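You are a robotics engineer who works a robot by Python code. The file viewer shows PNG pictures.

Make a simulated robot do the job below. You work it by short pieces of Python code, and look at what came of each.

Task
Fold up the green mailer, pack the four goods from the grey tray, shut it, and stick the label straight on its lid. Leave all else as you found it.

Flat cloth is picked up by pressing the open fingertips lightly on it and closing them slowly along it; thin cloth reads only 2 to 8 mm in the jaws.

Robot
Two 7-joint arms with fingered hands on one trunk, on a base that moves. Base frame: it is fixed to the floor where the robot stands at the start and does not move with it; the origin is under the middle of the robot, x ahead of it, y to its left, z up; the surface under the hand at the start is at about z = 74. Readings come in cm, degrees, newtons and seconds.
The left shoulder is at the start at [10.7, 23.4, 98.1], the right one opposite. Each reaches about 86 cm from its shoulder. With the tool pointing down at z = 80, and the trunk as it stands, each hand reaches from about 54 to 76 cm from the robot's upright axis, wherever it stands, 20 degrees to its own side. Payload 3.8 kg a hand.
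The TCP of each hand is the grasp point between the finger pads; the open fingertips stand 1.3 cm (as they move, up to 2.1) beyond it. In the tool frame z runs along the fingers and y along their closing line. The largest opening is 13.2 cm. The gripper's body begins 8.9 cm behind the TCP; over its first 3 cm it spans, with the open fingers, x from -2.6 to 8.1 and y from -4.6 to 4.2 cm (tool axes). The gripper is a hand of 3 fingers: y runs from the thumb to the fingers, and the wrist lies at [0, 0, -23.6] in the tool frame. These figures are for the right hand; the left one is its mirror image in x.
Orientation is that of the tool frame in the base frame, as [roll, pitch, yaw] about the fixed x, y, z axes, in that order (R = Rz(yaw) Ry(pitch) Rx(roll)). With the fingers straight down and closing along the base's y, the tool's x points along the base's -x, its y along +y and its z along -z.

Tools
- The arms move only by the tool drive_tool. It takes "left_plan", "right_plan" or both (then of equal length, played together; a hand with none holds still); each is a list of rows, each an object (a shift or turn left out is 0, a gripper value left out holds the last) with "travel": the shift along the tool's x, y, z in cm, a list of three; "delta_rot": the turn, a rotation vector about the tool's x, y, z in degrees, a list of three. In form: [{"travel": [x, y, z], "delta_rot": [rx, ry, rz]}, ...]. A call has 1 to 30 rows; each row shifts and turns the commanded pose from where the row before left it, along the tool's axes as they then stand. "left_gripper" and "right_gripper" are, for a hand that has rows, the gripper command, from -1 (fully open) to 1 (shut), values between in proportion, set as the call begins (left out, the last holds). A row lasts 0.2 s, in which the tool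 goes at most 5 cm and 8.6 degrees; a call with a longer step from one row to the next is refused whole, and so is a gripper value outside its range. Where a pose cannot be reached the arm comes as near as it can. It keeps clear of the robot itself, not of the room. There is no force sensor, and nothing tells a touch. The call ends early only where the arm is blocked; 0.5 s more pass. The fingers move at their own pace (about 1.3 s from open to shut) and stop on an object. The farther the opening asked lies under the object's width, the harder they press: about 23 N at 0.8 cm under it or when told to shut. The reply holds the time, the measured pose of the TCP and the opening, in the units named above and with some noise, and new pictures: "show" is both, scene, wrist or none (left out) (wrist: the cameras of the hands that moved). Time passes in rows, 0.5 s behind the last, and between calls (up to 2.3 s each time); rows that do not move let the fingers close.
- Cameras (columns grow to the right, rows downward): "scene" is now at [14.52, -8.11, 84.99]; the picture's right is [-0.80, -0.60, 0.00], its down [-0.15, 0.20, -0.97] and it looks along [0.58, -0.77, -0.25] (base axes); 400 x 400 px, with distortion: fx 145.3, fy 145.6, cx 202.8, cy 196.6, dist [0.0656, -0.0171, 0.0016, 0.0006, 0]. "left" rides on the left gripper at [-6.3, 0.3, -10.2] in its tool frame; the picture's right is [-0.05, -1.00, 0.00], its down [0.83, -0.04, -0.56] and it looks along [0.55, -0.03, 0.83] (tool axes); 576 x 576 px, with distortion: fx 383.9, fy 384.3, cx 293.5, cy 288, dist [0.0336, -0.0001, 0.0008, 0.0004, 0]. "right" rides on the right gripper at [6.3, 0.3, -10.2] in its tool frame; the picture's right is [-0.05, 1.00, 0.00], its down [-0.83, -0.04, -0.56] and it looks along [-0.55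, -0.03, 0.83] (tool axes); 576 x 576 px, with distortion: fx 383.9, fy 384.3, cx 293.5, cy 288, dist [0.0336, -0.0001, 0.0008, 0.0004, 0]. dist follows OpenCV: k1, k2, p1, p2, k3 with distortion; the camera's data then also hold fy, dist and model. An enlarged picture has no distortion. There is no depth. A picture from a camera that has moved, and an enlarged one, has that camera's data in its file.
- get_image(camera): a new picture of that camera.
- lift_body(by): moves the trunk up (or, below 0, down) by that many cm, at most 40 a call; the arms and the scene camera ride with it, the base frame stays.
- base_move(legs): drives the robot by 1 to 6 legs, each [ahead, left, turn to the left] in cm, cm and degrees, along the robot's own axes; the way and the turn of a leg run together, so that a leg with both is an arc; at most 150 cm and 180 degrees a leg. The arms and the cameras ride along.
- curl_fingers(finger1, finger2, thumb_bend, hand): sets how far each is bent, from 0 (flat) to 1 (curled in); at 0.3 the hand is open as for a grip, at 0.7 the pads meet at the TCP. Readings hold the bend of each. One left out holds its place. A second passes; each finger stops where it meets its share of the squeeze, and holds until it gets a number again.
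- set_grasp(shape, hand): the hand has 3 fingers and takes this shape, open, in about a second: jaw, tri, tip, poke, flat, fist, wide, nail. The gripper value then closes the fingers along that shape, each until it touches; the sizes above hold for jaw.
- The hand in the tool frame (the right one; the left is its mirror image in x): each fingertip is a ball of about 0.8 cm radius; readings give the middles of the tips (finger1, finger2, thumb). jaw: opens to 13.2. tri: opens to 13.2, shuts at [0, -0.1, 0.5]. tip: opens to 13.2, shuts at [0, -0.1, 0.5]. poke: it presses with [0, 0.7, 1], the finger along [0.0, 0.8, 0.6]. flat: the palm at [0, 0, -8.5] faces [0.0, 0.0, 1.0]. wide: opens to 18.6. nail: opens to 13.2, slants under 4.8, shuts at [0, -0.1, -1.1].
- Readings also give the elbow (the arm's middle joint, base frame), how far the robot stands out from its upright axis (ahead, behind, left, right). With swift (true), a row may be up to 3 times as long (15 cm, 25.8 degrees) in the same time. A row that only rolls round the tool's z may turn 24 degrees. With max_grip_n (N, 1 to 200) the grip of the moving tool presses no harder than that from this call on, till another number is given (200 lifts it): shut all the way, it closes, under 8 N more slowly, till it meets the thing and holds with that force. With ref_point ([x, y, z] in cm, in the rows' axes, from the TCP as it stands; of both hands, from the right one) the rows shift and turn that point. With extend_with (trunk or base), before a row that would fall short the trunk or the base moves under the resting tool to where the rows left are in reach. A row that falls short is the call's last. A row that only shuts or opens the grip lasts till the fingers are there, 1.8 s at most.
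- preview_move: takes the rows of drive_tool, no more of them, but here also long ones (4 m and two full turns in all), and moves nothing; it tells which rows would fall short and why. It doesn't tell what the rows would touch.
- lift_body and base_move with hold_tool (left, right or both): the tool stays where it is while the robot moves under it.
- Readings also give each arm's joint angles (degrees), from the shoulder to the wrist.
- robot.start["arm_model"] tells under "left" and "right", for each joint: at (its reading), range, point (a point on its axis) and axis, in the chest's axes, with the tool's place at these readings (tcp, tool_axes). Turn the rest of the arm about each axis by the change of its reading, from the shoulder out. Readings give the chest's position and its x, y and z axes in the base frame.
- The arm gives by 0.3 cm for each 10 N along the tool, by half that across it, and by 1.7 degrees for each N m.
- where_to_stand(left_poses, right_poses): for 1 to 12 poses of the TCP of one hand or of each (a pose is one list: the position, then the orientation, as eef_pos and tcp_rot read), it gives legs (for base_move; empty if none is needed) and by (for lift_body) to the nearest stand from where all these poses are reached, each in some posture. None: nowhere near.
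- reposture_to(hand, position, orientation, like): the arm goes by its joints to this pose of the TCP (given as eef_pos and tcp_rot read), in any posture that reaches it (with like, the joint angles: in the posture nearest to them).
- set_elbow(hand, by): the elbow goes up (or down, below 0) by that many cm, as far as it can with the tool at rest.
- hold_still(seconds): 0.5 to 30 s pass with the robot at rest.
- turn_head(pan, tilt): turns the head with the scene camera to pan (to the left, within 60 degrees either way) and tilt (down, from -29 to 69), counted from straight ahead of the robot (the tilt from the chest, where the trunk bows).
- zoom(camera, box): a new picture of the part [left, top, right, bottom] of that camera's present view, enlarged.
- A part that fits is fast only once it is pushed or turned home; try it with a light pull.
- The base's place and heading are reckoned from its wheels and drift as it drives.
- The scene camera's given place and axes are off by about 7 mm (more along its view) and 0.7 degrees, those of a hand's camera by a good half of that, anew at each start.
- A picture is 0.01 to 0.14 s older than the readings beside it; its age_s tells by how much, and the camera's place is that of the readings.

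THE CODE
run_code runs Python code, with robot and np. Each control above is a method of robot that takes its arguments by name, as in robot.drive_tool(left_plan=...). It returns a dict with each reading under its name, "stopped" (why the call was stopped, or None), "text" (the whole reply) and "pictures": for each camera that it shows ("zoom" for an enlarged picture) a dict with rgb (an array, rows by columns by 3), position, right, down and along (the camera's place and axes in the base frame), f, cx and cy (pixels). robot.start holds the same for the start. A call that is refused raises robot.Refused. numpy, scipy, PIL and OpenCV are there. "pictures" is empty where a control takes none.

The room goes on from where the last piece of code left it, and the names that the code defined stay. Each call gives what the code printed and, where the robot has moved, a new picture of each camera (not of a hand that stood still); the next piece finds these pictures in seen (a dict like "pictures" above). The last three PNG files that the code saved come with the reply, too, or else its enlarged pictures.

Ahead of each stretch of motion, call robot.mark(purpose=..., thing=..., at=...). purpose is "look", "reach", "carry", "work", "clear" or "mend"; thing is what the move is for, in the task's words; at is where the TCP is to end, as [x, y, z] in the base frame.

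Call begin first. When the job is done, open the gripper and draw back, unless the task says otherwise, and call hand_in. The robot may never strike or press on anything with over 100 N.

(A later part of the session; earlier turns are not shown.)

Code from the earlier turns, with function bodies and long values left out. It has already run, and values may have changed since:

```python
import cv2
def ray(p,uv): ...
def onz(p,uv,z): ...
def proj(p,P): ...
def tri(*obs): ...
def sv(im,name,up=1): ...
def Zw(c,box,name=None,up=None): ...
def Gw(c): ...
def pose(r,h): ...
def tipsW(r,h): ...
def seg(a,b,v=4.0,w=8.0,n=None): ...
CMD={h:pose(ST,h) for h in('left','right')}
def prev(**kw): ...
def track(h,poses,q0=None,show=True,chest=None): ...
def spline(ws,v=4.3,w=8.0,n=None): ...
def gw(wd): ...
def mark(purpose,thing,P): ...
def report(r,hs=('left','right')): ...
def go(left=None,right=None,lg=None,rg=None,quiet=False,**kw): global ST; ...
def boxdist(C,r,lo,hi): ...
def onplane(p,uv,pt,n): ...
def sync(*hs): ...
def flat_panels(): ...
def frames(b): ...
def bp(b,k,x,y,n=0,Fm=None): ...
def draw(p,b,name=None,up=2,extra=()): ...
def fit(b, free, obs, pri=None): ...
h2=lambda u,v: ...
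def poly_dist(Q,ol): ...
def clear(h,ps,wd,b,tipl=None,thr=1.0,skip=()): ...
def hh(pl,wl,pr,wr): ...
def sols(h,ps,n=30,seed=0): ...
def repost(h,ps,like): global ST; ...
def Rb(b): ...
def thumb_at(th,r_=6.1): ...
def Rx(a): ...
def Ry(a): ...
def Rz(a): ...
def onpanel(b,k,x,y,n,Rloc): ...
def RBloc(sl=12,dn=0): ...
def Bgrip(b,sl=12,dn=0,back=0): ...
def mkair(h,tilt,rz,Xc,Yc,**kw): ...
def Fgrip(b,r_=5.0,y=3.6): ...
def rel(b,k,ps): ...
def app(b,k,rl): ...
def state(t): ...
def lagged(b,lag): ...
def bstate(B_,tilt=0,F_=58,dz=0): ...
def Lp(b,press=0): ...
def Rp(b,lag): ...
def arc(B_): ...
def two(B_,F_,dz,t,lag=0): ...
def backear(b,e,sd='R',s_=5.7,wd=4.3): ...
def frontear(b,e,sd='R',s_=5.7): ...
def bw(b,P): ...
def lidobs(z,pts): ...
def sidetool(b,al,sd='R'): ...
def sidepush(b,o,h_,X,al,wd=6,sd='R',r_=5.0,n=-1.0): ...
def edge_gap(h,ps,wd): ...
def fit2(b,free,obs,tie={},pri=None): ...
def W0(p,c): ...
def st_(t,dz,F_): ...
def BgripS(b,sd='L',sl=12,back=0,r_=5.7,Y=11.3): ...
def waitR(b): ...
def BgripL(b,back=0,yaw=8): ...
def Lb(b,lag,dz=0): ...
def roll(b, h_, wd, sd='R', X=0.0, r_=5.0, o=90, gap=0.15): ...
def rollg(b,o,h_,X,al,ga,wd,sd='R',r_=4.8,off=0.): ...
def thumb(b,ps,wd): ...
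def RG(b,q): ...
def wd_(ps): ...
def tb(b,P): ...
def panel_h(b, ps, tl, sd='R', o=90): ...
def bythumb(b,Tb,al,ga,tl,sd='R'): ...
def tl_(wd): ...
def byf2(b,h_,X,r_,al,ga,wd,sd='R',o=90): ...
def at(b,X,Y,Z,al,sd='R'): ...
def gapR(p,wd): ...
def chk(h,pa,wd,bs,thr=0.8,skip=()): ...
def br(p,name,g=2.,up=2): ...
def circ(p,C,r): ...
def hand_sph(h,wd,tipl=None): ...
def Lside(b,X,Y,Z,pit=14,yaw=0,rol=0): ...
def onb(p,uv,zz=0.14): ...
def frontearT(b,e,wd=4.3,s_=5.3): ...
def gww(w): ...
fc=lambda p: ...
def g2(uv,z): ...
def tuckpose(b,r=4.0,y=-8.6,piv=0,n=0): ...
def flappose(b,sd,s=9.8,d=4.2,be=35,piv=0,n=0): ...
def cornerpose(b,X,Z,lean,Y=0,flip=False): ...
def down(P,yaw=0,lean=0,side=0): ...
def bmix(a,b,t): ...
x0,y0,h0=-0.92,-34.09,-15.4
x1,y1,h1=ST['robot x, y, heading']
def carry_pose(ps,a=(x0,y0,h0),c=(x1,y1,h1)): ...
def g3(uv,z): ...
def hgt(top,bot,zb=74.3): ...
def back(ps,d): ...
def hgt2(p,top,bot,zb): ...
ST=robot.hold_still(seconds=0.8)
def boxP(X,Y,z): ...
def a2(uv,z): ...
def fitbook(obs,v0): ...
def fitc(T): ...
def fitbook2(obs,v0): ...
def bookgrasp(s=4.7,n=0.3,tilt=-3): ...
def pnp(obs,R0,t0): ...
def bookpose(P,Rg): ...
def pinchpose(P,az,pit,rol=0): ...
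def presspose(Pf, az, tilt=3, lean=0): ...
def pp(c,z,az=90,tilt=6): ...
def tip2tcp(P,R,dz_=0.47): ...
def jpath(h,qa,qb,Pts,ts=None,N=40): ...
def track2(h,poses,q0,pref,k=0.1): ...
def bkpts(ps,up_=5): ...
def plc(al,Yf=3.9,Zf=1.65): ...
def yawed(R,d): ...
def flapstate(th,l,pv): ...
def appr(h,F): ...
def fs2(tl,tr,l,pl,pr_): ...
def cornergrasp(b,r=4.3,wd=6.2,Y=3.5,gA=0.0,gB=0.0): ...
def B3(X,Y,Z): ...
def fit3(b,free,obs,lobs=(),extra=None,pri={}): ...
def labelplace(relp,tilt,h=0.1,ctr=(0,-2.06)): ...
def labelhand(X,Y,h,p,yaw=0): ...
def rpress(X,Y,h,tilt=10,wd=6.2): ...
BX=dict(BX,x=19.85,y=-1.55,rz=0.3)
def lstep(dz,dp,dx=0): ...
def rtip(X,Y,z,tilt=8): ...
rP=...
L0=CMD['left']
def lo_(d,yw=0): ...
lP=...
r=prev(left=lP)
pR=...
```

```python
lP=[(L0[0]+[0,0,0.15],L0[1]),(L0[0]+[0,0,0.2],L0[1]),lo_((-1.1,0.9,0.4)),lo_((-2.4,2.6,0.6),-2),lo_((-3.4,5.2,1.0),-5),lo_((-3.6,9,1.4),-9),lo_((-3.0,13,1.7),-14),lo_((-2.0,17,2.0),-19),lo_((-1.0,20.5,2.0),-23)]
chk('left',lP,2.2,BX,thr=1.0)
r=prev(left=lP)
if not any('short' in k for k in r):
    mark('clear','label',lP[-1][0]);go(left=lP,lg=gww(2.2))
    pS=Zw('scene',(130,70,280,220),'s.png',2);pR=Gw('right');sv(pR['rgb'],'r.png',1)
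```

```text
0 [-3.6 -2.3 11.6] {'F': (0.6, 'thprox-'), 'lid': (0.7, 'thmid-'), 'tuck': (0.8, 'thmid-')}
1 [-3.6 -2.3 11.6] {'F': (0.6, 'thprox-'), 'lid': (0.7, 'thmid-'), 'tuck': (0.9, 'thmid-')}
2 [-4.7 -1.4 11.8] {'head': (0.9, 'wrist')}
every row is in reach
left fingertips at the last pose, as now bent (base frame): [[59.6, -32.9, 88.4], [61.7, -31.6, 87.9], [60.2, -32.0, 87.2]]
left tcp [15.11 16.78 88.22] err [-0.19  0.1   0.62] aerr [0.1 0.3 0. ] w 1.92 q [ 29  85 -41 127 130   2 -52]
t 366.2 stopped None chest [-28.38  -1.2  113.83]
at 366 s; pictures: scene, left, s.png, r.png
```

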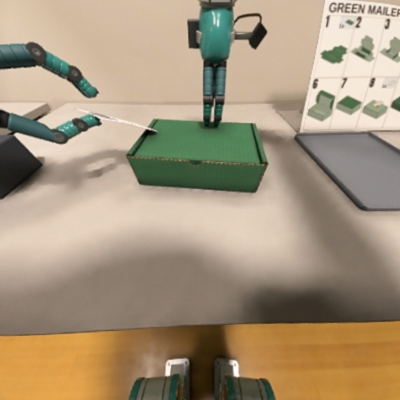

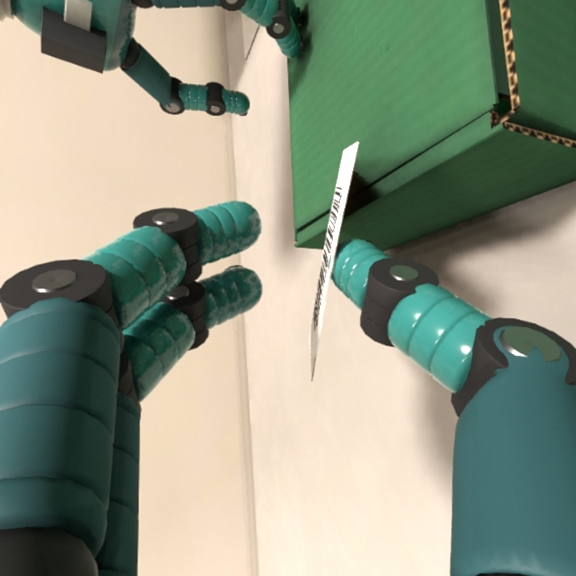

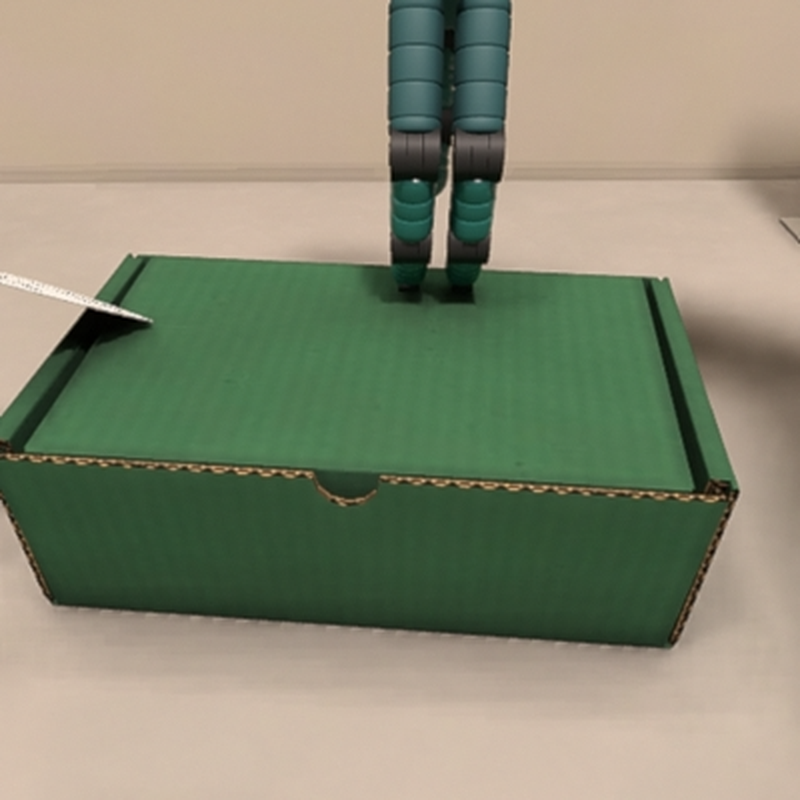

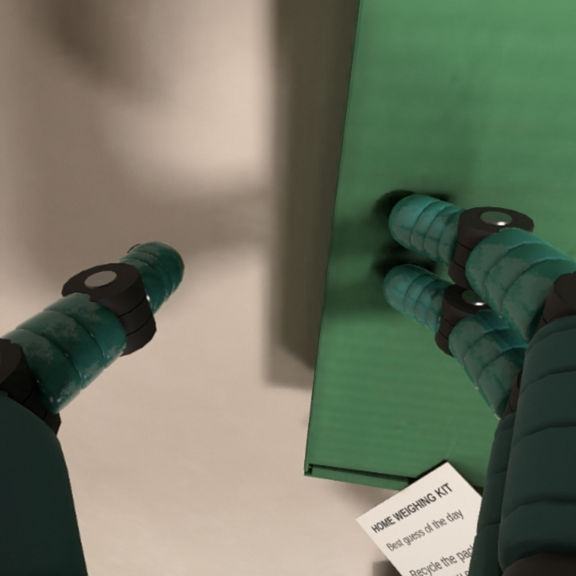

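```python
pS2=Zw('scene',(55,70,175,190),'s.png',2);pLa=Zw('left',(220,120,490,390),'zc.png');pRa=Zw('right',(330,430,500,576),'za.png')
print(tipsW(ST,'left'),tipsW(ST,'right'));report(ST,['left','right'])
```

```text
[[15.37 15.34 90.05]
 [16.97 17.03 89.42]
 [14.62 16.62 86.32]] [[23.99 -4.54 82.48]
 [24.01 -2.07 82.59]
 [31.91 -3.26 83.66]]
left tcp [15.11 16.78 88.22] err [-0.19  0.1   0.62] aerr [0.1 0.3 0. ] w 1.92 q [ 29  85 -41 127 130   2 -52]
right tcp [27.77 -3.27 83.51] err [-0.34  0.21  0.14] aerr [ 0.1  0.4 -0.1] w 6.27 q [ 108   31  -94   72   93  -68 -117]
t 366.2 stopped None chest [-28.38  -1.2  113.83]
at 366 s; pictures: s.png, zc.png, za.png
```

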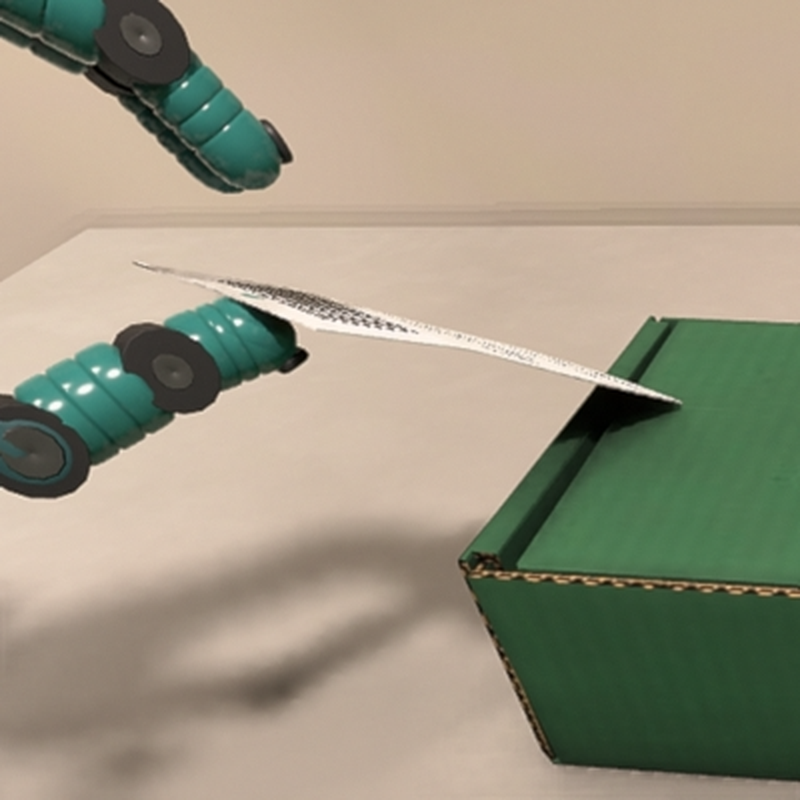

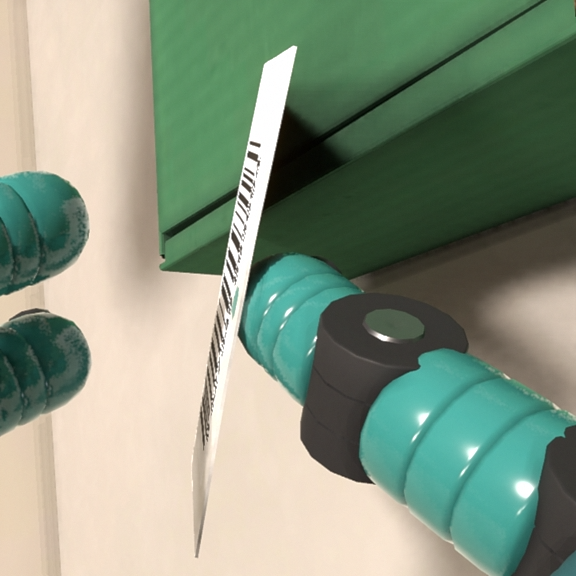

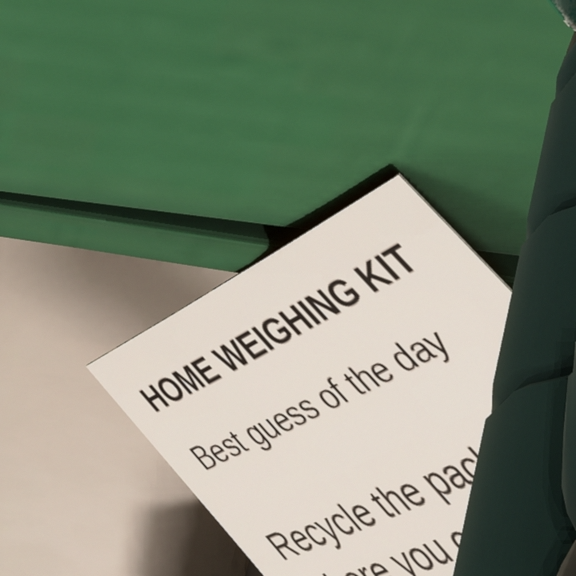

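```python
nr,e1=tri((pLa,(295,46)),(pS2,h2(318,331)));nl,e2=tri((pLa,(197,556)),(pS2,h2(133,263)));fr,e3=tri((pRa,(400,175)),(pS2,h2(683,403)))
print(nr,e1,nl,e2,fr,e3,np.linalg.norm(nr-nl),np.linalg.norm(fr-nr))
d=ray(pRa,(87,366))[0];ts=np.linspace(15,35,400);Pts=pRa['position']+ts[:,None]*d
i=np.argmin((np.linalg.norm(Pts-fr,axis=1)-7.65)**2+(np.linalg.norm(Pts-nl,axis=1)-np.linalg.norm(fr-nr))**2);fl=Pts[i];print('fl',fl)
ax_=(fr+fl-nr-nl)/2;print('long axis az',np.degrees(np.arctan2(ax_[1],ax_[0])),'pitch',np.degrees(np.arcsin(-ax_[2]/np.linalg.norm(ax_))))
wy=(nl-nr)/np.linalg.norm(nl-nr);print('width dir',wy,(fl-fr)/7.65)
Pt,Rt=pose(ST,'left');print('tool z',Rt[:,2],'x',Rt[:,0],np.degrees(np.arctan2(Rt[1,2],Rt[0,2])))
print('in tool frame',[(p-Pt)@Rt for p in(nr,nl,fr,fl)],ST['left_fingertips'])
ob=[(pS,h2(131,255),'oL',8.05,19.8,-0.14),(pS,h2(667,278),'oR',8.05,-19.8,-0.14),(pS,h2(53,604),'base',-8.05,12.3,-0.14),(pS,h2(675,647),'base',-8.05,-12.3,-0.14),(pS,h2(738,487),'oR',-8.05,-19.8,-0.14),(pR,(304,474),'oL',8.05,19.8,-0.14)]
BX=fit3(dict(BX,rz=-7),['x','y','rz'],ob,[(pR,(360,2),'B',15.4,-0.14),(pR,(313,400),'B',15.4,-0.14)])
```

```text
[12.54 13.63 87.01] [0.17 0.17] [16.74 20.13 86.99] [0.18 0.18] [20.8   8.16 81.78] [0.03 0.03] 7.73506389847624 11.198626020247946
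fl [24.87 14.61 81.78]
long axis az -33.85551272709202 pitch 27.88217766718194
width dir [ 0.54  0.84 -0.  ] [ 0.53  0.84 -0.  ]
tool z [ 0.59 -0.73 -0.35] x [ 0.7   0.68 -0.21] -50.81098155508061
in tool frame [array([-3.68, -1.73,  1.18]), array([ 3.68, -0.89, -1.04]), array([-0.45, -2.62, 11.87]), array([ 6.78, -1.81,  9.6 ])] [[-1.18, 1.94, 0.56], [1.22, 1.79, 0.5], [-0.05, -1.91, 0.49]]
{'x': 18.8, 'y': -0.82, 'rz': -5.21} {} res [0.16 0.13 0.29 0.27 0.18 0.15] [0.12 0.14]
at 366 s; pictures: none, as the robot has not moved
```

```python
import inspect
pS=Gw('scene');pL=Gw('left');pR=Gw('right')
sv(draw(pS,BX,None,2),'s.png');sv(pL['rgb'],'l.png',1.5);sv(pR['rgb'],'r.png',1.5)
print(pS['position'],pS['along']);print(pL['position'],pL['along']);print(pR['position'],pR['along'])
print(ST['text'])
```

```text
[-11.1   -1.32  96.51] [ 0.66 -0.   -0.75]
[ 4.63 20.07 93.11] [ 0.87 -0.23 -0.43]
[26.04 -9.42 93.31] [ 0.13  0.56 -0.82]
time_s: 366.2
left_eef_pos: [60.05, -31.63, 88.22]
left_tcp_rot: [110.9, 12.3, 29.0]
left_width: 1.92
left_shape: wide
left_bend: [0.63, 0.64, 0.64]
left_fingertips: [[-1.18, 1.94, 0.56], [1.22, 1.79, 0.5], [-0.05, -1.91, 0.49]]
left_joint angles: [28.6, 84.6, -41.1, 126.6, 129.9, 1.9, -51.5]
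left_elbow: [38.22, 12.75, 108.08]
right_eef_pos: [67.15, -54.25, 83.51]
right_tcp_rot: [-172.4, 0.1, -104.6]
right_width: 6.27
right_shape: jaw
right_bend: [0.51, 0.51, 0.51]
right_fingertips: [[1.26, 3.89, 0.52], [-1.21, 3.85, 0.42], [0.01, -4.12, 0.4]]
right_joint angles: [108.4, 31.3, -94.4, 71.6, 92.6, -68.0, -116.8]
right_elbow: [42.11, -72.17, 115.86]
left joints allow a turn about the tool's z of: [150.0, -250.0]
trunk travel left (down, up): [-43.4, 4.8]
robot x, y, heading: [11.6, -37.32, -15.3]
stands out: [64.7, 28.0, 62.0, 32.9]
chest position: [13.4, -37.87, 113.83]
chest axes: [[0.9159, -0.248, -0.3157], [0.2614, 0.9652, 0.0001], [0.3047, -0.0826, 0.9489]]
head pan, tilt: [0.0, 48.0]
at 366 s; pictures: s.png, l.png, r.png
```

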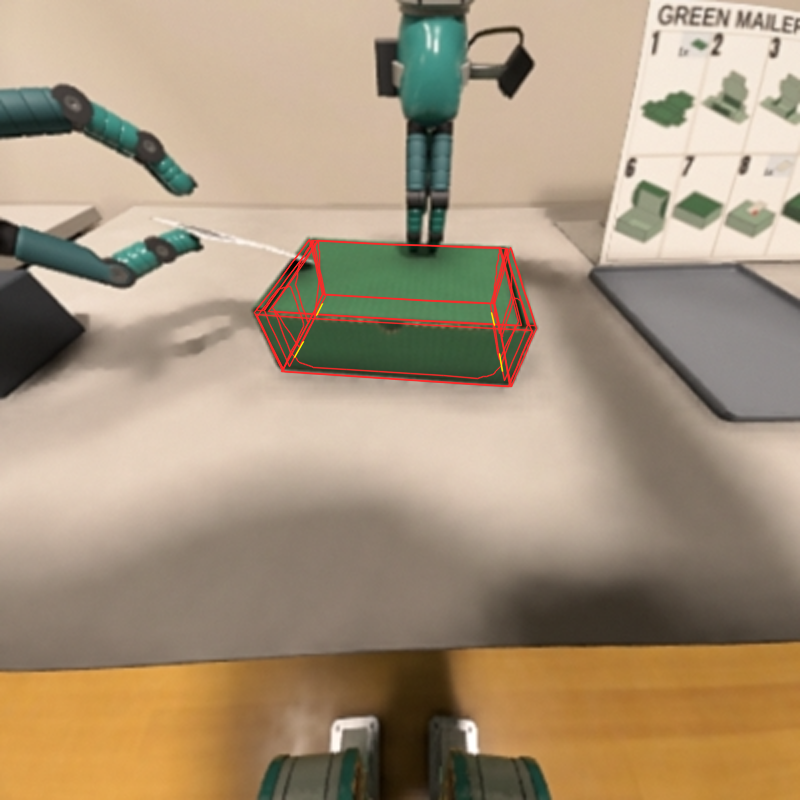

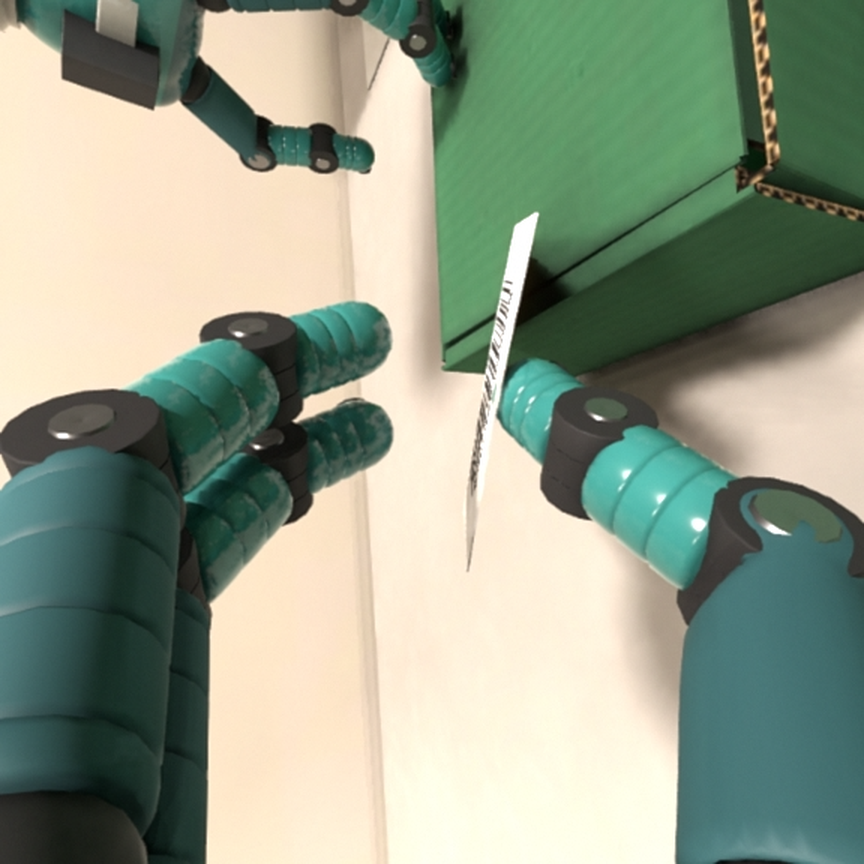

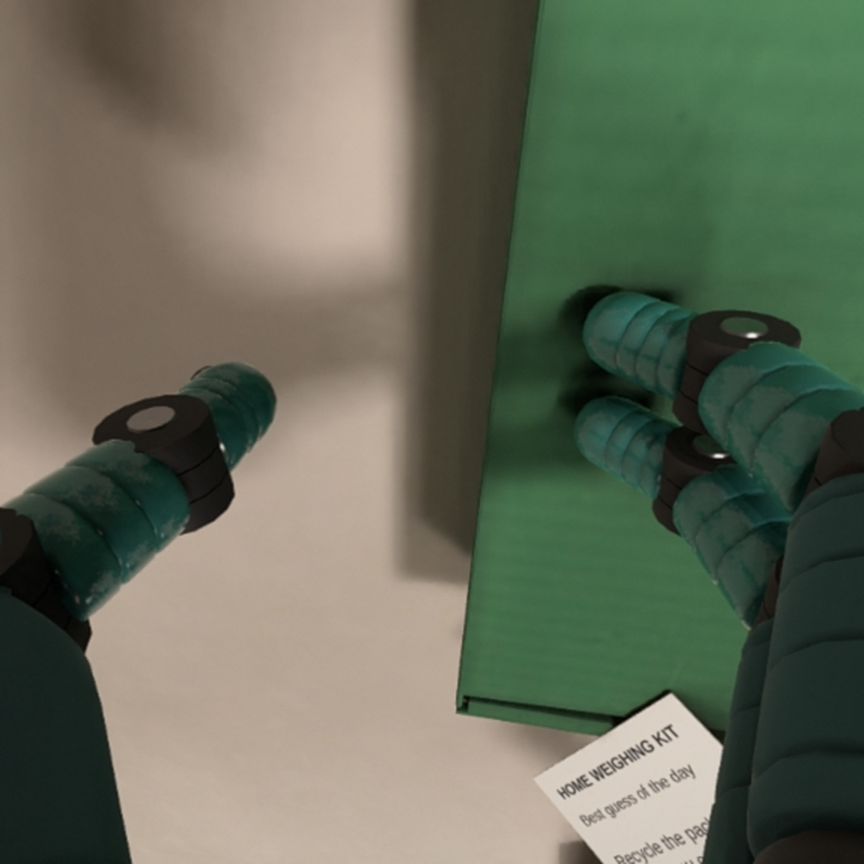

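```python
z1=Zw('scene',[60,85,180,160],'z1.png')
z2=Zw('left',[280,110,420,290],'z2.png')
z3=Zw('scene',[330,65,400,135],'z3.png')
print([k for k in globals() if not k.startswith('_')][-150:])
```

```text
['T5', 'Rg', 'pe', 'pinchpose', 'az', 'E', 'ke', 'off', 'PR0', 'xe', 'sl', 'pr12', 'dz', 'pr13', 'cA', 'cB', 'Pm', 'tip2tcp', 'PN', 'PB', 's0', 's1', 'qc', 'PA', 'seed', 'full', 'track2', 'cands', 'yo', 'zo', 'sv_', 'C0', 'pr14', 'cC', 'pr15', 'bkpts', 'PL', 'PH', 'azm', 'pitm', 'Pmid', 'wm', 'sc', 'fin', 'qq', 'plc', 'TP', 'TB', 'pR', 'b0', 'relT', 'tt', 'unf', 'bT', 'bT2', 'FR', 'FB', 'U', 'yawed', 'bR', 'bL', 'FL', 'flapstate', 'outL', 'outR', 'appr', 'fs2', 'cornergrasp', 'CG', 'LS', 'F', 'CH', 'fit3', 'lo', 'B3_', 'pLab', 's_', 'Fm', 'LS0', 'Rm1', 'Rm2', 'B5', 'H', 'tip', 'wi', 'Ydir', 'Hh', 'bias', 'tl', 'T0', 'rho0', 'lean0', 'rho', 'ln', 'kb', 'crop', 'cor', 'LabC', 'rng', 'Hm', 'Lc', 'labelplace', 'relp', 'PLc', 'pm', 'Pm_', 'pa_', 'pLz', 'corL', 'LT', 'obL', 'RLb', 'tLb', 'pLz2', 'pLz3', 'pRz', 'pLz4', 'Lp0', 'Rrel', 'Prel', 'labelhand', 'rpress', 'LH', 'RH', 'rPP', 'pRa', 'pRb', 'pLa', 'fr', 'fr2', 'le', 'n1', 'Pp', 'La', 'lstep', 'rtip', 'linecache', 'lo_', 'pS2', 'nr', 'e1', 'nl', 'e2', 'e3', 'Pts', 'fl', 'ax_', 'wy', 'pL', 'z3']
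at 366 s; pictures: z1.png, z2.png, z3.png
```

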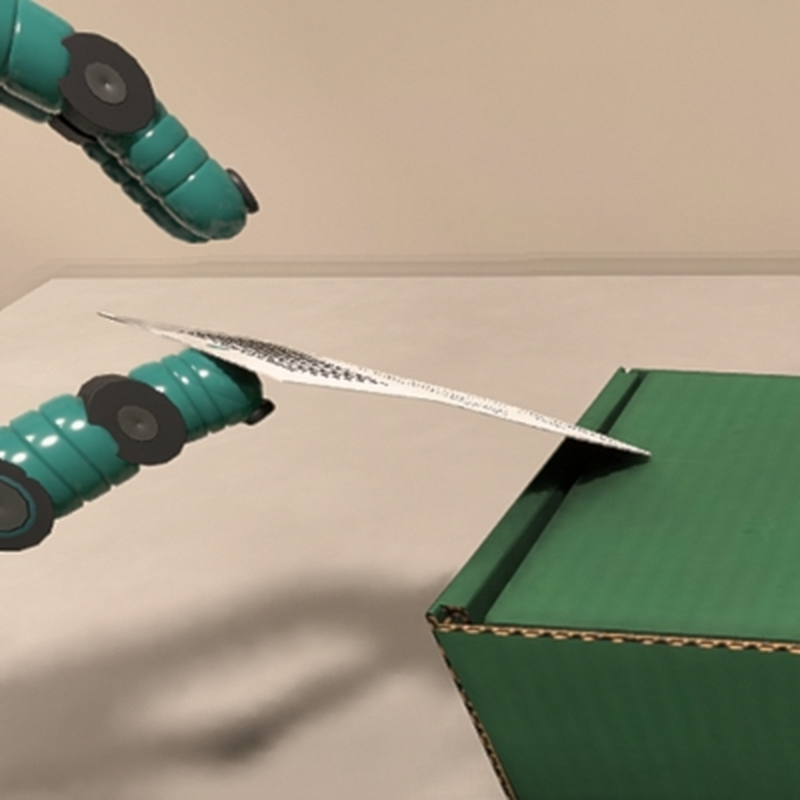

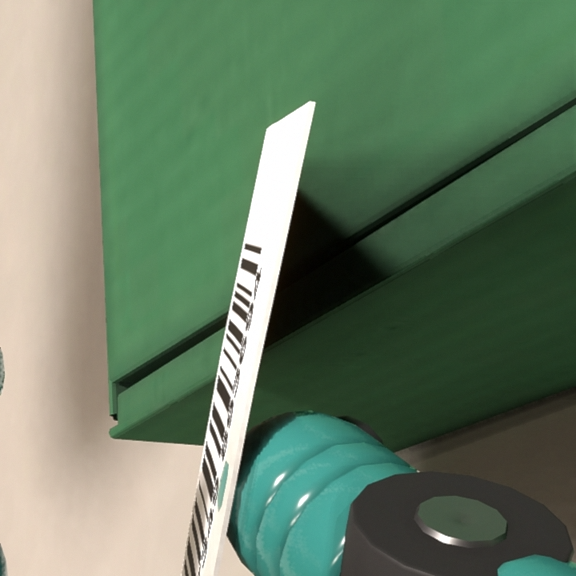

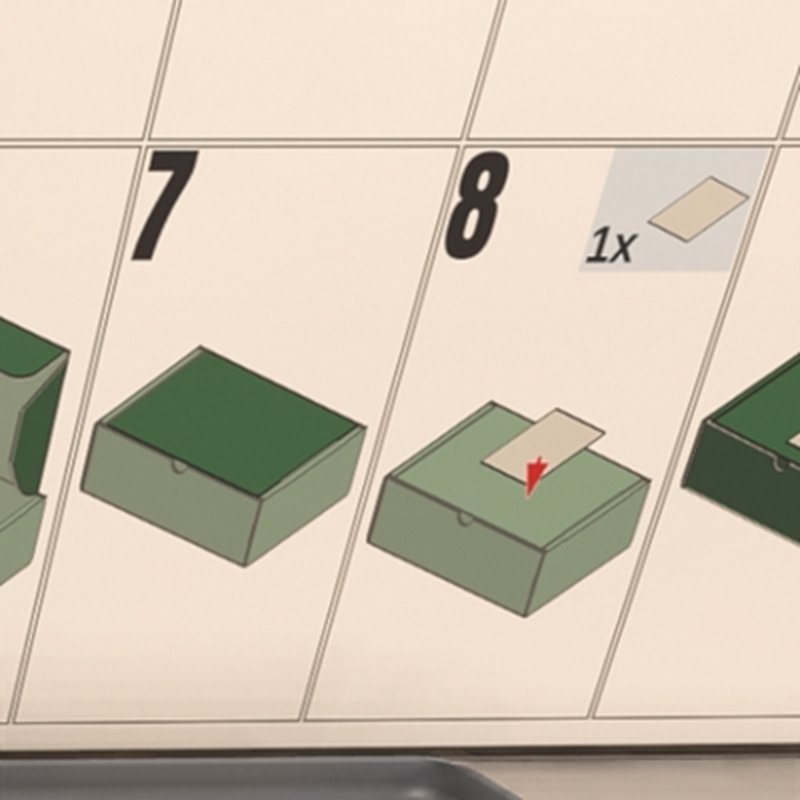

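```python
def ov(p,polys,name,up=1,pts=()):
    im=cv2.resize(p['rgb'],None,fx=up,fy=up,interpolation=cv2.INTER_CUBIC) if up!=1 else p['rgb'].copy()
    for P in polys:
        uv=(proj(p,P)+0.5)*up-0.5
        for i in range(len(uv)): cv2.line(im,tuple(np.round(uv[i]).astype(int)),tuple(np.round(uv[(i+1)%len(uv)]).astype(int)),(255,0,0),1,cv2.LINE_AA)
    for P in pts:
        uv=(proj(p,P)[0]+0.5)*up-0.5;cv2.circle(im,tuple(np.round(uv).astype(int)),3,(0,0,255),-1)
    sv(im,name)
LC=np.array([(12.54,13.63,87.0),(16.74,20.13,87.0),(24.87,14.61,81.8),(20.8,8.16,81.8)])
tp=tipsW(ST,'left');print(tp)
za=Zw('scene',[68,98,118,138]);zb=Zw('left',[230,210,420,400]);zc=Zw('right',[330,420,530,576])
ov(za,[LC],'a.png',2,tp);ov(zb,[LC],'b.png',1.5,tp);ov(zc,[LC],'c.png',1,tp)
print(za['rgb'].shape,zb['rgb'].shape,zc['rgb'].shape)
```

```text
[[15.37 15.34 90.05]
 [16.97 17.03 89.42]
 [14.62 16.62 86.32]]
(400, 400, 3) (576, 576, 3) (576, 576, 3)
at 366 s; pictures: a.png, b.png, c.png
```

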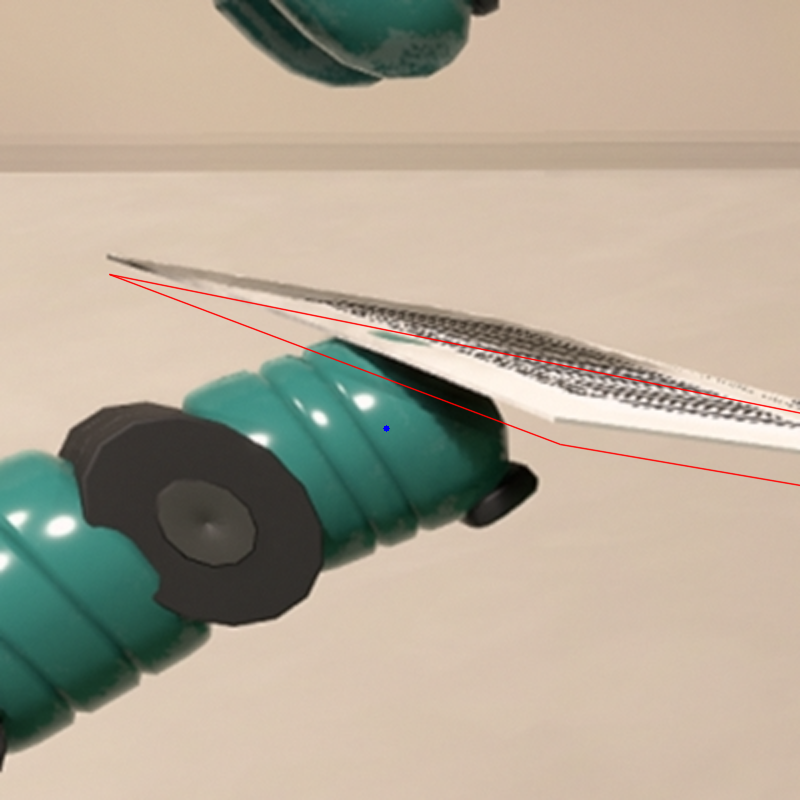

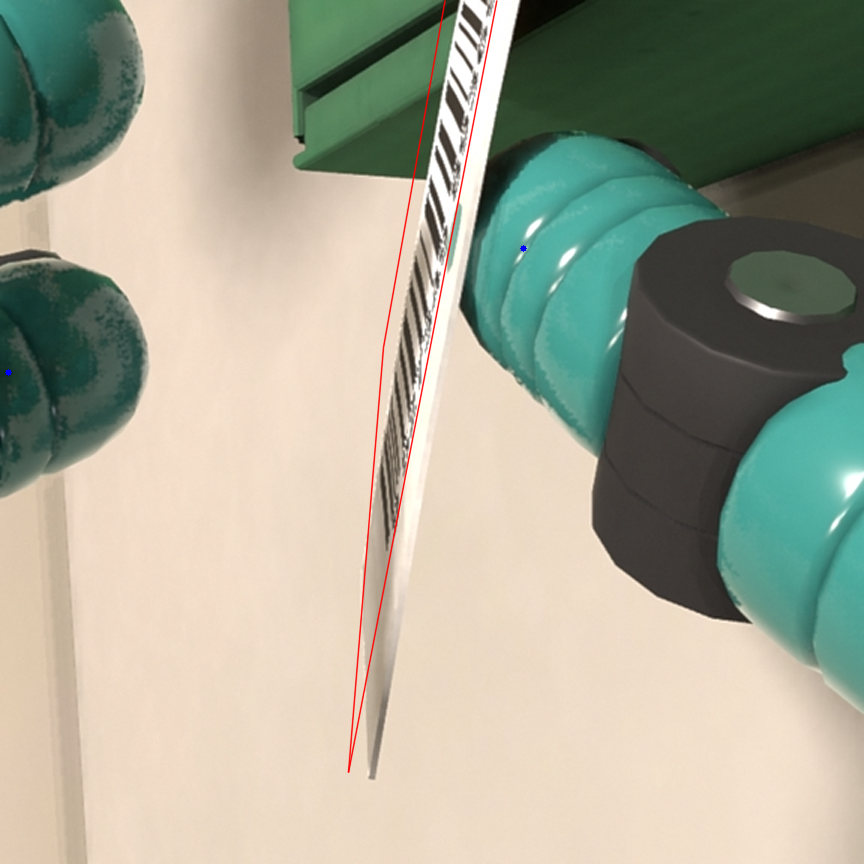

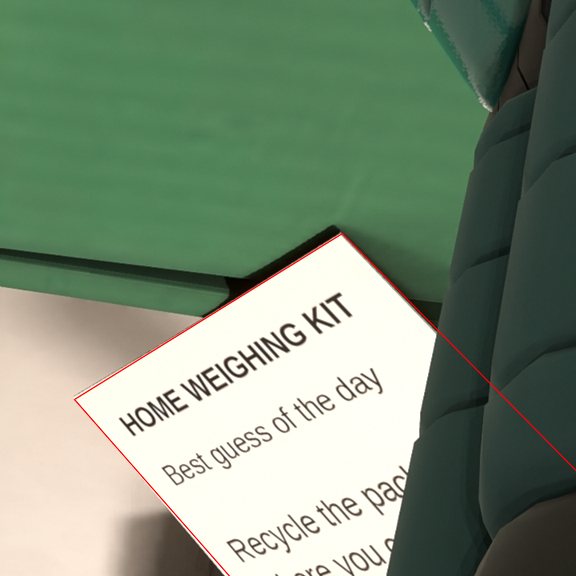

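```python
c_,r_=tri((za,(400/2,338/2)),(zb,(455/1.5,235/1.5)));print('contact',c_,r_)
nl_,r_=tri((za,(107/2,257/2)),(zb,(372/1.5,778/1.5)));print('nl',nl_,r_)
nr_,r_=tri((za,(556/2,420/2)),(z2,(315,102)));print('nr?',nr_,r_)
print(proj(z2,LC))
fr_,r_=tri((z1,(650/2,455/2)),(zc,(342,233)));print('fr',fr_,r_)
Pl,Rl=pose(ST,'left')
for n,v in(('c',c_),('nl',nl_),('nr',nr_),('fr',fr_)): print(n,np.round(Rl.T@(v-Pl),2))
e=(nl_-nr_);print(np.linalg.norm(e));e/=np.linalg.norm(e)
print('along edge',(c_-nr_)@e,'from edge',np.linalg.norm(np.cross(c_-nr_,e)))
```

```text
contact [15.04 16.4  86.82] [0.18 0.18]
nl [16.75 20.15 86.98] [0.17 0.17]
nr? [12.52 13.65 87.02] [0.19 0.19]
[[294.52  99.24]
 [147.63 864.02]
 [172.6  563.19]
 [246.38 149.81]]
fr [20.78  8.22 81.76] [0. 0.]
c [-0.01 -1.26  0.72]
nl [ 3.7  -0.89 -1.05]
nr [-3.68 -1.73  1.15]
fr [-0.42 -2.67 11.82]
7.752762027111636
along edge 3.6733190729386958 from edge 0.6419461808265127
at 366 s; pictures: none, as the robot has not moved
```

```python
def edge_pts(p,A,B,n=25,hw=0.6,z=81.5,sign=0,ppc=30):
    # strongest brightness step across the segment A-B on plane z
    A=np.array(A,float);B=np.array(B,float);d=(B-A)/np.linalg.norm(B-A);nn=np.array([-d[1],d[0]]);out=[]
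    g=cv2.GaussianBlur(p['rgb'].astype(np.float32).mean(2),(0,0),0.8);H,Wd=g.shape
    s=np.arange(-hw,hw,1/ppc)
    for t in np.linspace(0,1,n):
        c=A+(B-A)*t;P=np.c_[c[0]+s*nn[0],c[1]+s*nn[1],np.full(len(s),z)];uv=proj(p,P).astype(np.float32)
        if uv.min()<1 or uv[:,0].max()>Wd-2 or uv[:,1].max()>H-2: continue
        v=cv2.remap(g,uv[:,0][None],uv[:,1][None],cv2.INTER_LINEAR)[0];dv=np.gradient(v)
        k=np.argmax(np.abs(dv) if sign==0 else sign*dv);out.append(c+s[k]*nn)
    return np.array(out)
def linefit(Q):
    for it in range(3):
        m=Q.mean(0);u=np.linalg.svd(Q-m)[2][0];r=(Q-m)@np.array([-u[1],u[0]])
        Q=Q[np.abs(r)<=max(2*r.std(),0.03)]
    a=np.degrees(np.arctan2(u[1],u[0]));return m,a,r.std(),len(Q)
A=bp(BX,'base',7.9,-8,7.4)[:2];B=bp(BX,'base',7.9,11,7.4)[:2]
Q=edge_pts(pR,A,B,40,0.9);print('R back edge',linefit(Q))
Q=edge_pts(pL,bp(BX,'base',7.9,0,7.4)[:2],B,40,0.9);print('L back edge',linefit(Q))
zs=Zw('scene',[115,95,275,255])
Q=edge_pts(zs,bp(BX,'base',7.9,-11,7.4)[:2],bp(BX,'base',7.9,11,7.4)[:2],60,0.9);print('S back edge',linefit(Q))
Q=edge_pts(zs,bp(BX,'base',-8.1,-11,0)[:2],bp(BX,'base',-8.1,11,0)[:2],60,0.9,z=74.0);print('S front foot',linefit(Q))
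draw(zs,BX,'a.png',2);draw(pR,BX,'b.png',1.5);draw(pL,BX,'c.png',1.5)
print(bp(BX,'base',7.9,0,7.4))
```

```text
R back edge (array([26.85, -0.11]), np.float64(84.39734704952097), np.float64(0.020360929940471194), 33)
L back edge (array([27.  ,  4.03]), np.float64(84.19083133615867), np.float64(0.048009085553311), 36)
S back edge (array([27.17, -1.28]), np.float64(-95.59639529125754), np.float64(0.08946181414429043), 53)
S front foot (array([11.03, -0.2 ]), np.float64(84.43109710718115), np.float64(0.032841208532501706), 57)
[26.67 -1.54 81.55]
at 366 s; pictures: a.png, b.png, c.png
```

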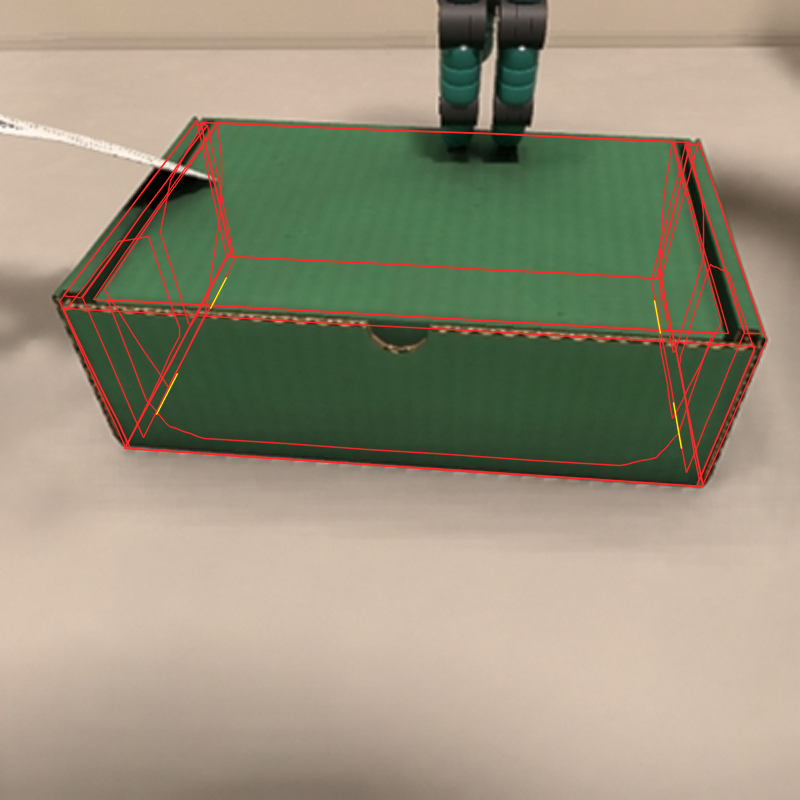

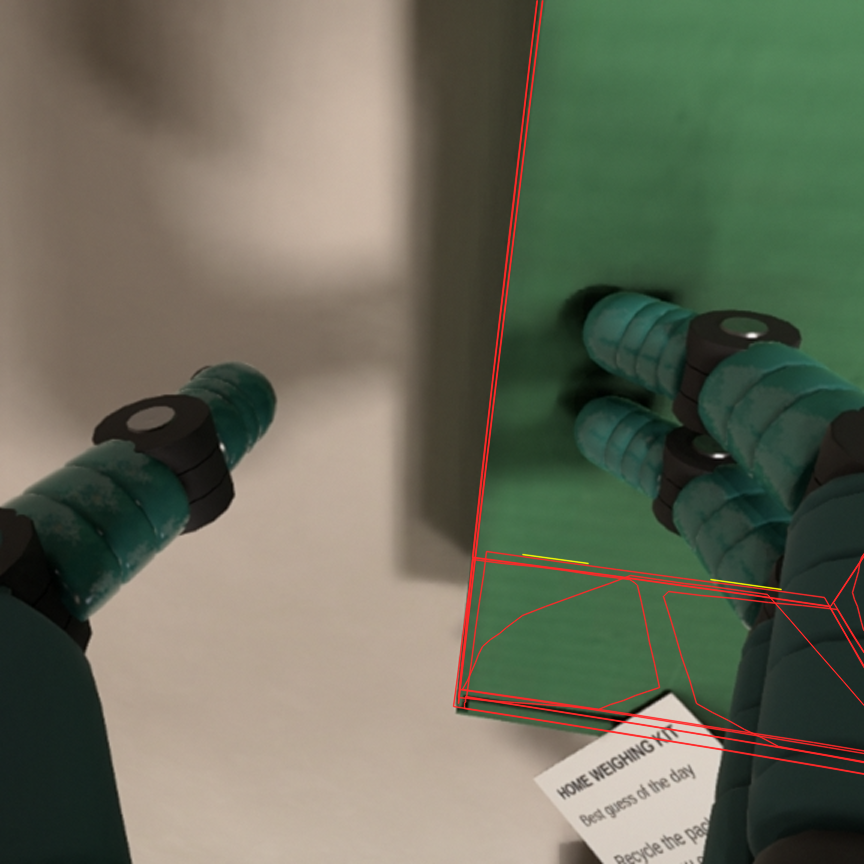

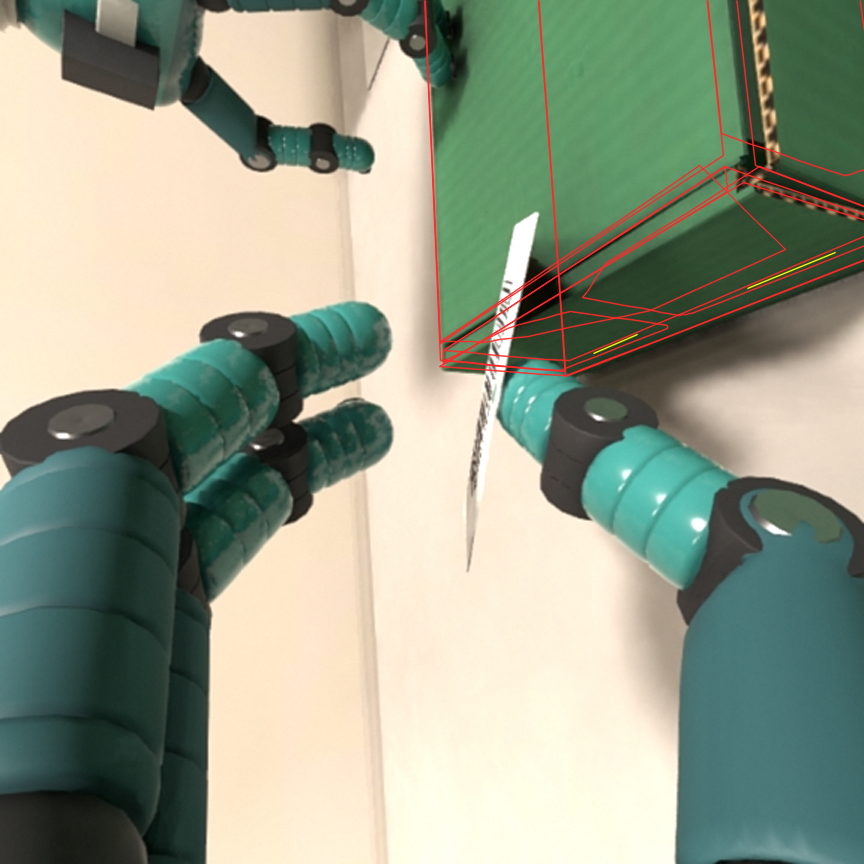

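```python
BX=dict(BX,rz=-5.6,x=18.9)
sync()
PL0,RL0=CMD['left'];PR0_,RR0=CMD['right']
LT2=np.array([RL0.T@(v-PL0) for v in LC]);ct=np.array([0,-1.26,0.72])
def Lpose(Xf,Yf,hc,dyaw=28.3,dp=0):
    # far-edge midpoint over box (Xf,Yf); thumb contact hc above the lid
    a=np.radians(-33.9+dyaw);ax=np.array([-np.sin(a),np.cos(a),0])
    from scipy.spatial.transform import Rotation as Rot
    R=Rot.from_rotvec(np.radians(dp)*ax).as_matrix()@Rz(dyaw)@RL0
    fm=R@(LT2[2]+LT2[3])/2;T=bp(BX,'base',Xf,Yf,7.4)
    P=T-fm;P[2]=81.45+hc-(R@ct)[2];return (P,R)
Lhov=Lpose(5.78,-2.06,6.6);Llay=Lpose(5.78,-2.06,4.6)
print(Lhov[0],Llay[0],Lhov[1][:,2])
Lup=(PL0+np.array([0,0,2.2]),RL0)
bx=Rb(BX)[:,0]
Lout=(Llay[0]-2.5*bx,Llay[1])
path=seg(CMD['left'],Lup,1.2,8) if False else None
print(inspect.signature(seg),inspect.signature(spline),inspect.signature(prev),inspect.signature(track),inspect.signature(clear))
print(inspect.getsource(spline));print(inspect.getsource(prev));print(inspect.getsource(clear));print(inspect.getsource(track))
```

```text
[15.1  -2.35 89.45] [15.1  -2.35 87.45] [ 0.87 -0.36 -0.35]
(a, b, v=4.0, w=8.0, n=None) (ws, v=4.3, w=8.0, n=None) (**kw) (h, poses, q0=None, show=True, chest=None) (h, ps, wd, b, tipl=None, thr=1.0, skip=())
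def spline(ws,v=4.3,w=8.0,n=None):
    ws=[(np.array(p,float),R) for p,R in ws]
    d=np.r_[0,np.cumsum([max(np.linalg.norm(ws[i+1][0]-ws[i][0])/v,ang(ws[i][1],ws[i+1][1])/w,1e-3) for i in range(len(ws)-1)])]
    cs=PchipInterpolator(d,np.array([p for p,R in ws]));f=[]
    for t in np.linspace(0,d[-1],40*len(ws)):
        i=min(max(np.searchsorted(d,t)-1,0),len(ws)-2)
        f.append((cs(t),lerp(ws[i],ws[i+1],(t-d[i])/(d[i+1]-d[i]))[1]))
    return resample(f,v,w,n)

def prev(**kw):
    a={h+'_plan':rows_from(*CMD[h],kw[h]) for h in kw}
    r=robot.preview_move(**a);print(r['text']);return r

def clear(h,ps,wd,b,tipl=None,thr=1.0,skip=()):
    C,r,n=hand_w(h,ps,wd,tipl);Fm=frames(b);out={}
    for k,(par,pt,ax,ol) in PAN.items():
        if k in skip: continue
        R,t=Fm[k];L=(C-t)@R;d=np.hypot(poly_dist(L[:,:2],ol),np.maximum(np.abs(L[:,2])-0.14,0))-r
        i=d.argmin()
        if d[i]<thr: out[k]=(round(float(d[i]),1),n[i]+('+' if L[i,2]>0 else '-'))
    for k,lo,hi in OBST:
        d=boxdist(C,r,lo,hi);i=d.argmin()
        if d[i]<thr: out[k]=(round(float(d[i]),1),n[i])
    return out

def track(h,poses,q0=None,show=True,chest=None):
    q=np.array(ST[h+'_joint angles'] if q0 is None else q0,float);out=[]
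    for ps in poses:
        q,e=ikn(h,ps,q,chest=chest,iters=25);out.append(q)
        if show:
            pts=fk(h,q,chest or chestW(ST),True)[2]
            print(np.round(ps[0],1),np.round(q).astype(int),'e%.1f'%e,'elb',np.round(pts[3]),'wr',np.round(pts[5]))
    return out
at 366 s; pictures: none, as the robot has not moved
```

```python
lp=spline([CMD['left'],Lup,Lhov],3.0,5.0)
full_=lp+seg(Lhov,Llay,1.0)+seg(Llay,Lout,1.0)+seg(Lout,(Lout[0]+np.array([-1,6,2]),Rz(-10)@Lout[1]),3,5)
r=prev(left=full_)
_=track('left',full_)
for hc in(4.6,4.1,3.6):
    p=Lpose(5.78,-2.06,hc);print(hc,clear('left',p,2.1,BX,thr=2.5))
    p=(p[0]-2.5*bx,p[1]);print(hc,'out',clear('left',p,2.1,BX,thr=2.5))
RPP=lambda X,Y,h,tilt=6: rpress(X,Y,h,tilt,13.2)
print(RPP(3.5,-2.06,6.3))
print(hh(Lhov,2.1,RPP(4.5,-2.06,6.3),13.2),hh(Llay,2.1,RPP(3.3,-2.06,0.8),13.2))
r=prev(right=seg(CMD['right'],RPP(4.5,-2.06,6.3),2)+seg(RPP(4.5,-2.06,6.3),RPP(3.3,-2.06,0),2))
```

```text
every row is in reach
left fingertips at the last pose, as now bent (base frame): [[53.9, -44.7, 90.8], [55.4, -42.9, 90.2], [53.1, -43.4, 87.1]]
[15.1 16.8 90.4] [ 38  91 -50 130 121   7 -37] e0.0 elb [-16.  54. 112.] wr [ 1. 34. 99.]
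[15.1 16.  90.4] [ 60  93 -78 134 130  20 -44] e0.0 elb [-14.  53. 115.] wr [-0. 32. 99.]
[15.1 14.1 90.4] [ 77  89 -97 138 139  34 -50] e0.0 elb [-10.  52. 115.] wr [-2. 29. 99.]
[15.1 11.5 90.3] [  88   81 -109  141  146   48  -53] e0.0 elb [ -6.  49. 115.] wr [-3. 25. 99.]
[15.1  8.7 90.2] [  91   72 -110  142  152   61  -55] e0.0 elb [ -2.  46. 114.] wr [-4. 21. 98.]
[15.1  5.9 90. ] [  91   63 -108  142  158   70  -57] e0.0 elb [  1.  43. 112.] wr [-4. 17. 98.]
[15.1  3.2 89.9] [  89   56 -104  140  163   78  -59] e0.0 elb [  3.  40. 110.] wr [-5. 13. 98.]
[15.1  0.4 89.7] [ 82  49 -94 138 164  83 -68] e0.9 elb [  3.  37. 105.] wr [-5. 10. 98.]
[15.1 -2.3 89.5] [ 67  40 -79 134 164  85 -83] e0.2 elb [ 1. 35. 97.] wr [-5.  6. 98.]
[15.1 -2.3 88.5] [ 58  38 -71 133 161  81 -92] e0.0 elb [-3. 36. 93.] wr [-5.  6. 97.]
[15.1 -2.3 87.5] [ 51  36 -66 131 159  78 -97] e0.0 elb [-6. 36. 91.] wr [-5.  6. 96.]
[14.3 -2.3 87.5] [  46   33  -63  132  157   77 -102] e0.0 elb [-8. 35. 89.] wr [-6.  6. 96.]
[13.4 -2.2 87.5] [  42   31  -60  133  156   76 -107] e0.0 elb [-10.  35.  87.] wr [-7.  6. 96.]
[12.6 -2.1 87.5] [  38   30  -59  134  155   75 -110] e0.0 elb [-12.  34.  86.] wr [-8.  6. 96.]
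[12.3 -0.1 88.1] [  39   37  -58  138  159   72 -108] e0.0 elb [-11.  38.  88.] wr [-8. 10. 96.]
[11.9  1.9 88.8] [  45   48  -63  142  162   69 -100] e0.0 elb [-9. 42. 93.] wr [-7. 13. 97.]
[11.6  3.9 89.5] [ 55  60 -73 144 162  65 -87] e0.7 elb [-6. 46. 99.] wr [-7. 16. 97.]
4.6 {'F': (2.4, 'thprox-'), 'lid': (2.5, 'thmid-'), 'head': (-0.5, 'wrist')}
4.6 out {'head': (-2.3, 'wrist')}
4.1 {'F': (1.9, 'thprox-'), 'lid': (2.0, 'thmid-'), 'tuck': (2.1, 'thmid-'), 'head': (-0.5, 'wrist')}
4.1 out {'F': (2.3, 'thmid-'), 'lid': (2.4, 'thmid-'), 'head': (-2.3, 'wrist')}
3.6 {'F': (1.4, 'thmid-'), 'lid': (1.5, 'thmid-'), 'tuck': (1.6, 'thmid-'), 'head': (-0.5, 'wrist')}
3.6 out {'F': (1.8, 'thmid-'), 'lid': (2.0, 'thdist-'), 'tuck': (2.1, 'thmid-'), 'head': (-2.3, 'wrist')}
(array([29.47, -3.93, 89.15]), array([[-0.1 , -0.99,  0.1 ],
       [-1.  ,  0.1 , -0.01],
       [ 0.  , -0.1 , -0.99]]))
(5.1, 'f1dist', 'f2mid') (5.0, 'f1dist', 'f2mid')
every row is in reach
right fingertips at the last pose, as now bent (base frame): [[64.6, -55.3, 81.6], [65.4, -53.0, 81.6], [72.5, -56.9, 82.6]]
at 366 s; pictures: scene
```

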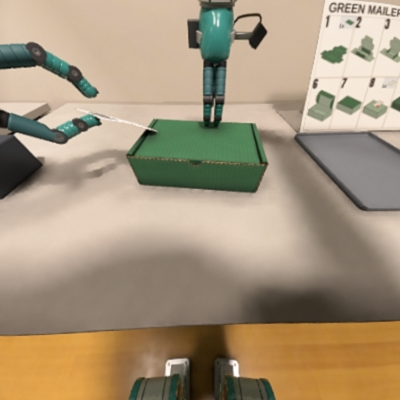

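```python
t=lp+seg(Lhov,Llay,1.0)+[(Llay[0]-k*bx,Llay[1]) for k in range(1,15)]
print(len(lp)+2);r=prev(left=t)
t=lp+seg(Lhov,Llay,1.0)+[(Llay[0]-k*np.array([0,1,0]),Llay[1]) for k in range(1,12)]
r=prev(left=t)
print(x0,y0,h0,x1,y1,h1)
```

```text
11
left hand would fall short: row 21, 22, 23, 24, 25 (row 21: the arm would meet the robot's body; short by 0.7 cm and 0.0 degrees; no clear posture reaches the last pose from here; it does with the base -10.0 cm ahead and 0.0 to the left; it does with the tool turned by [-10.0, -8.0, -7.0] degrees about the base axes; with extend_with the robot looks for a place from which the rows are in reach)
left fingertips at the last pose, as now bent (base frame): [[42.7, -46.6, 88.8], [43.9, -44.6, 88.2], [41.8, -45.5, 85.1]]
every row is in reach
left fingertips at the last pose, as now bent (base frame): [[53.1, -62.2, 88.7], [54.2, -60.2, 88.2], [52.1, -61.1, 85.0]]
-0.92 -34.09 -15.4 11.56 -37.31 -15.3
at 366 s; pictures: scene
```

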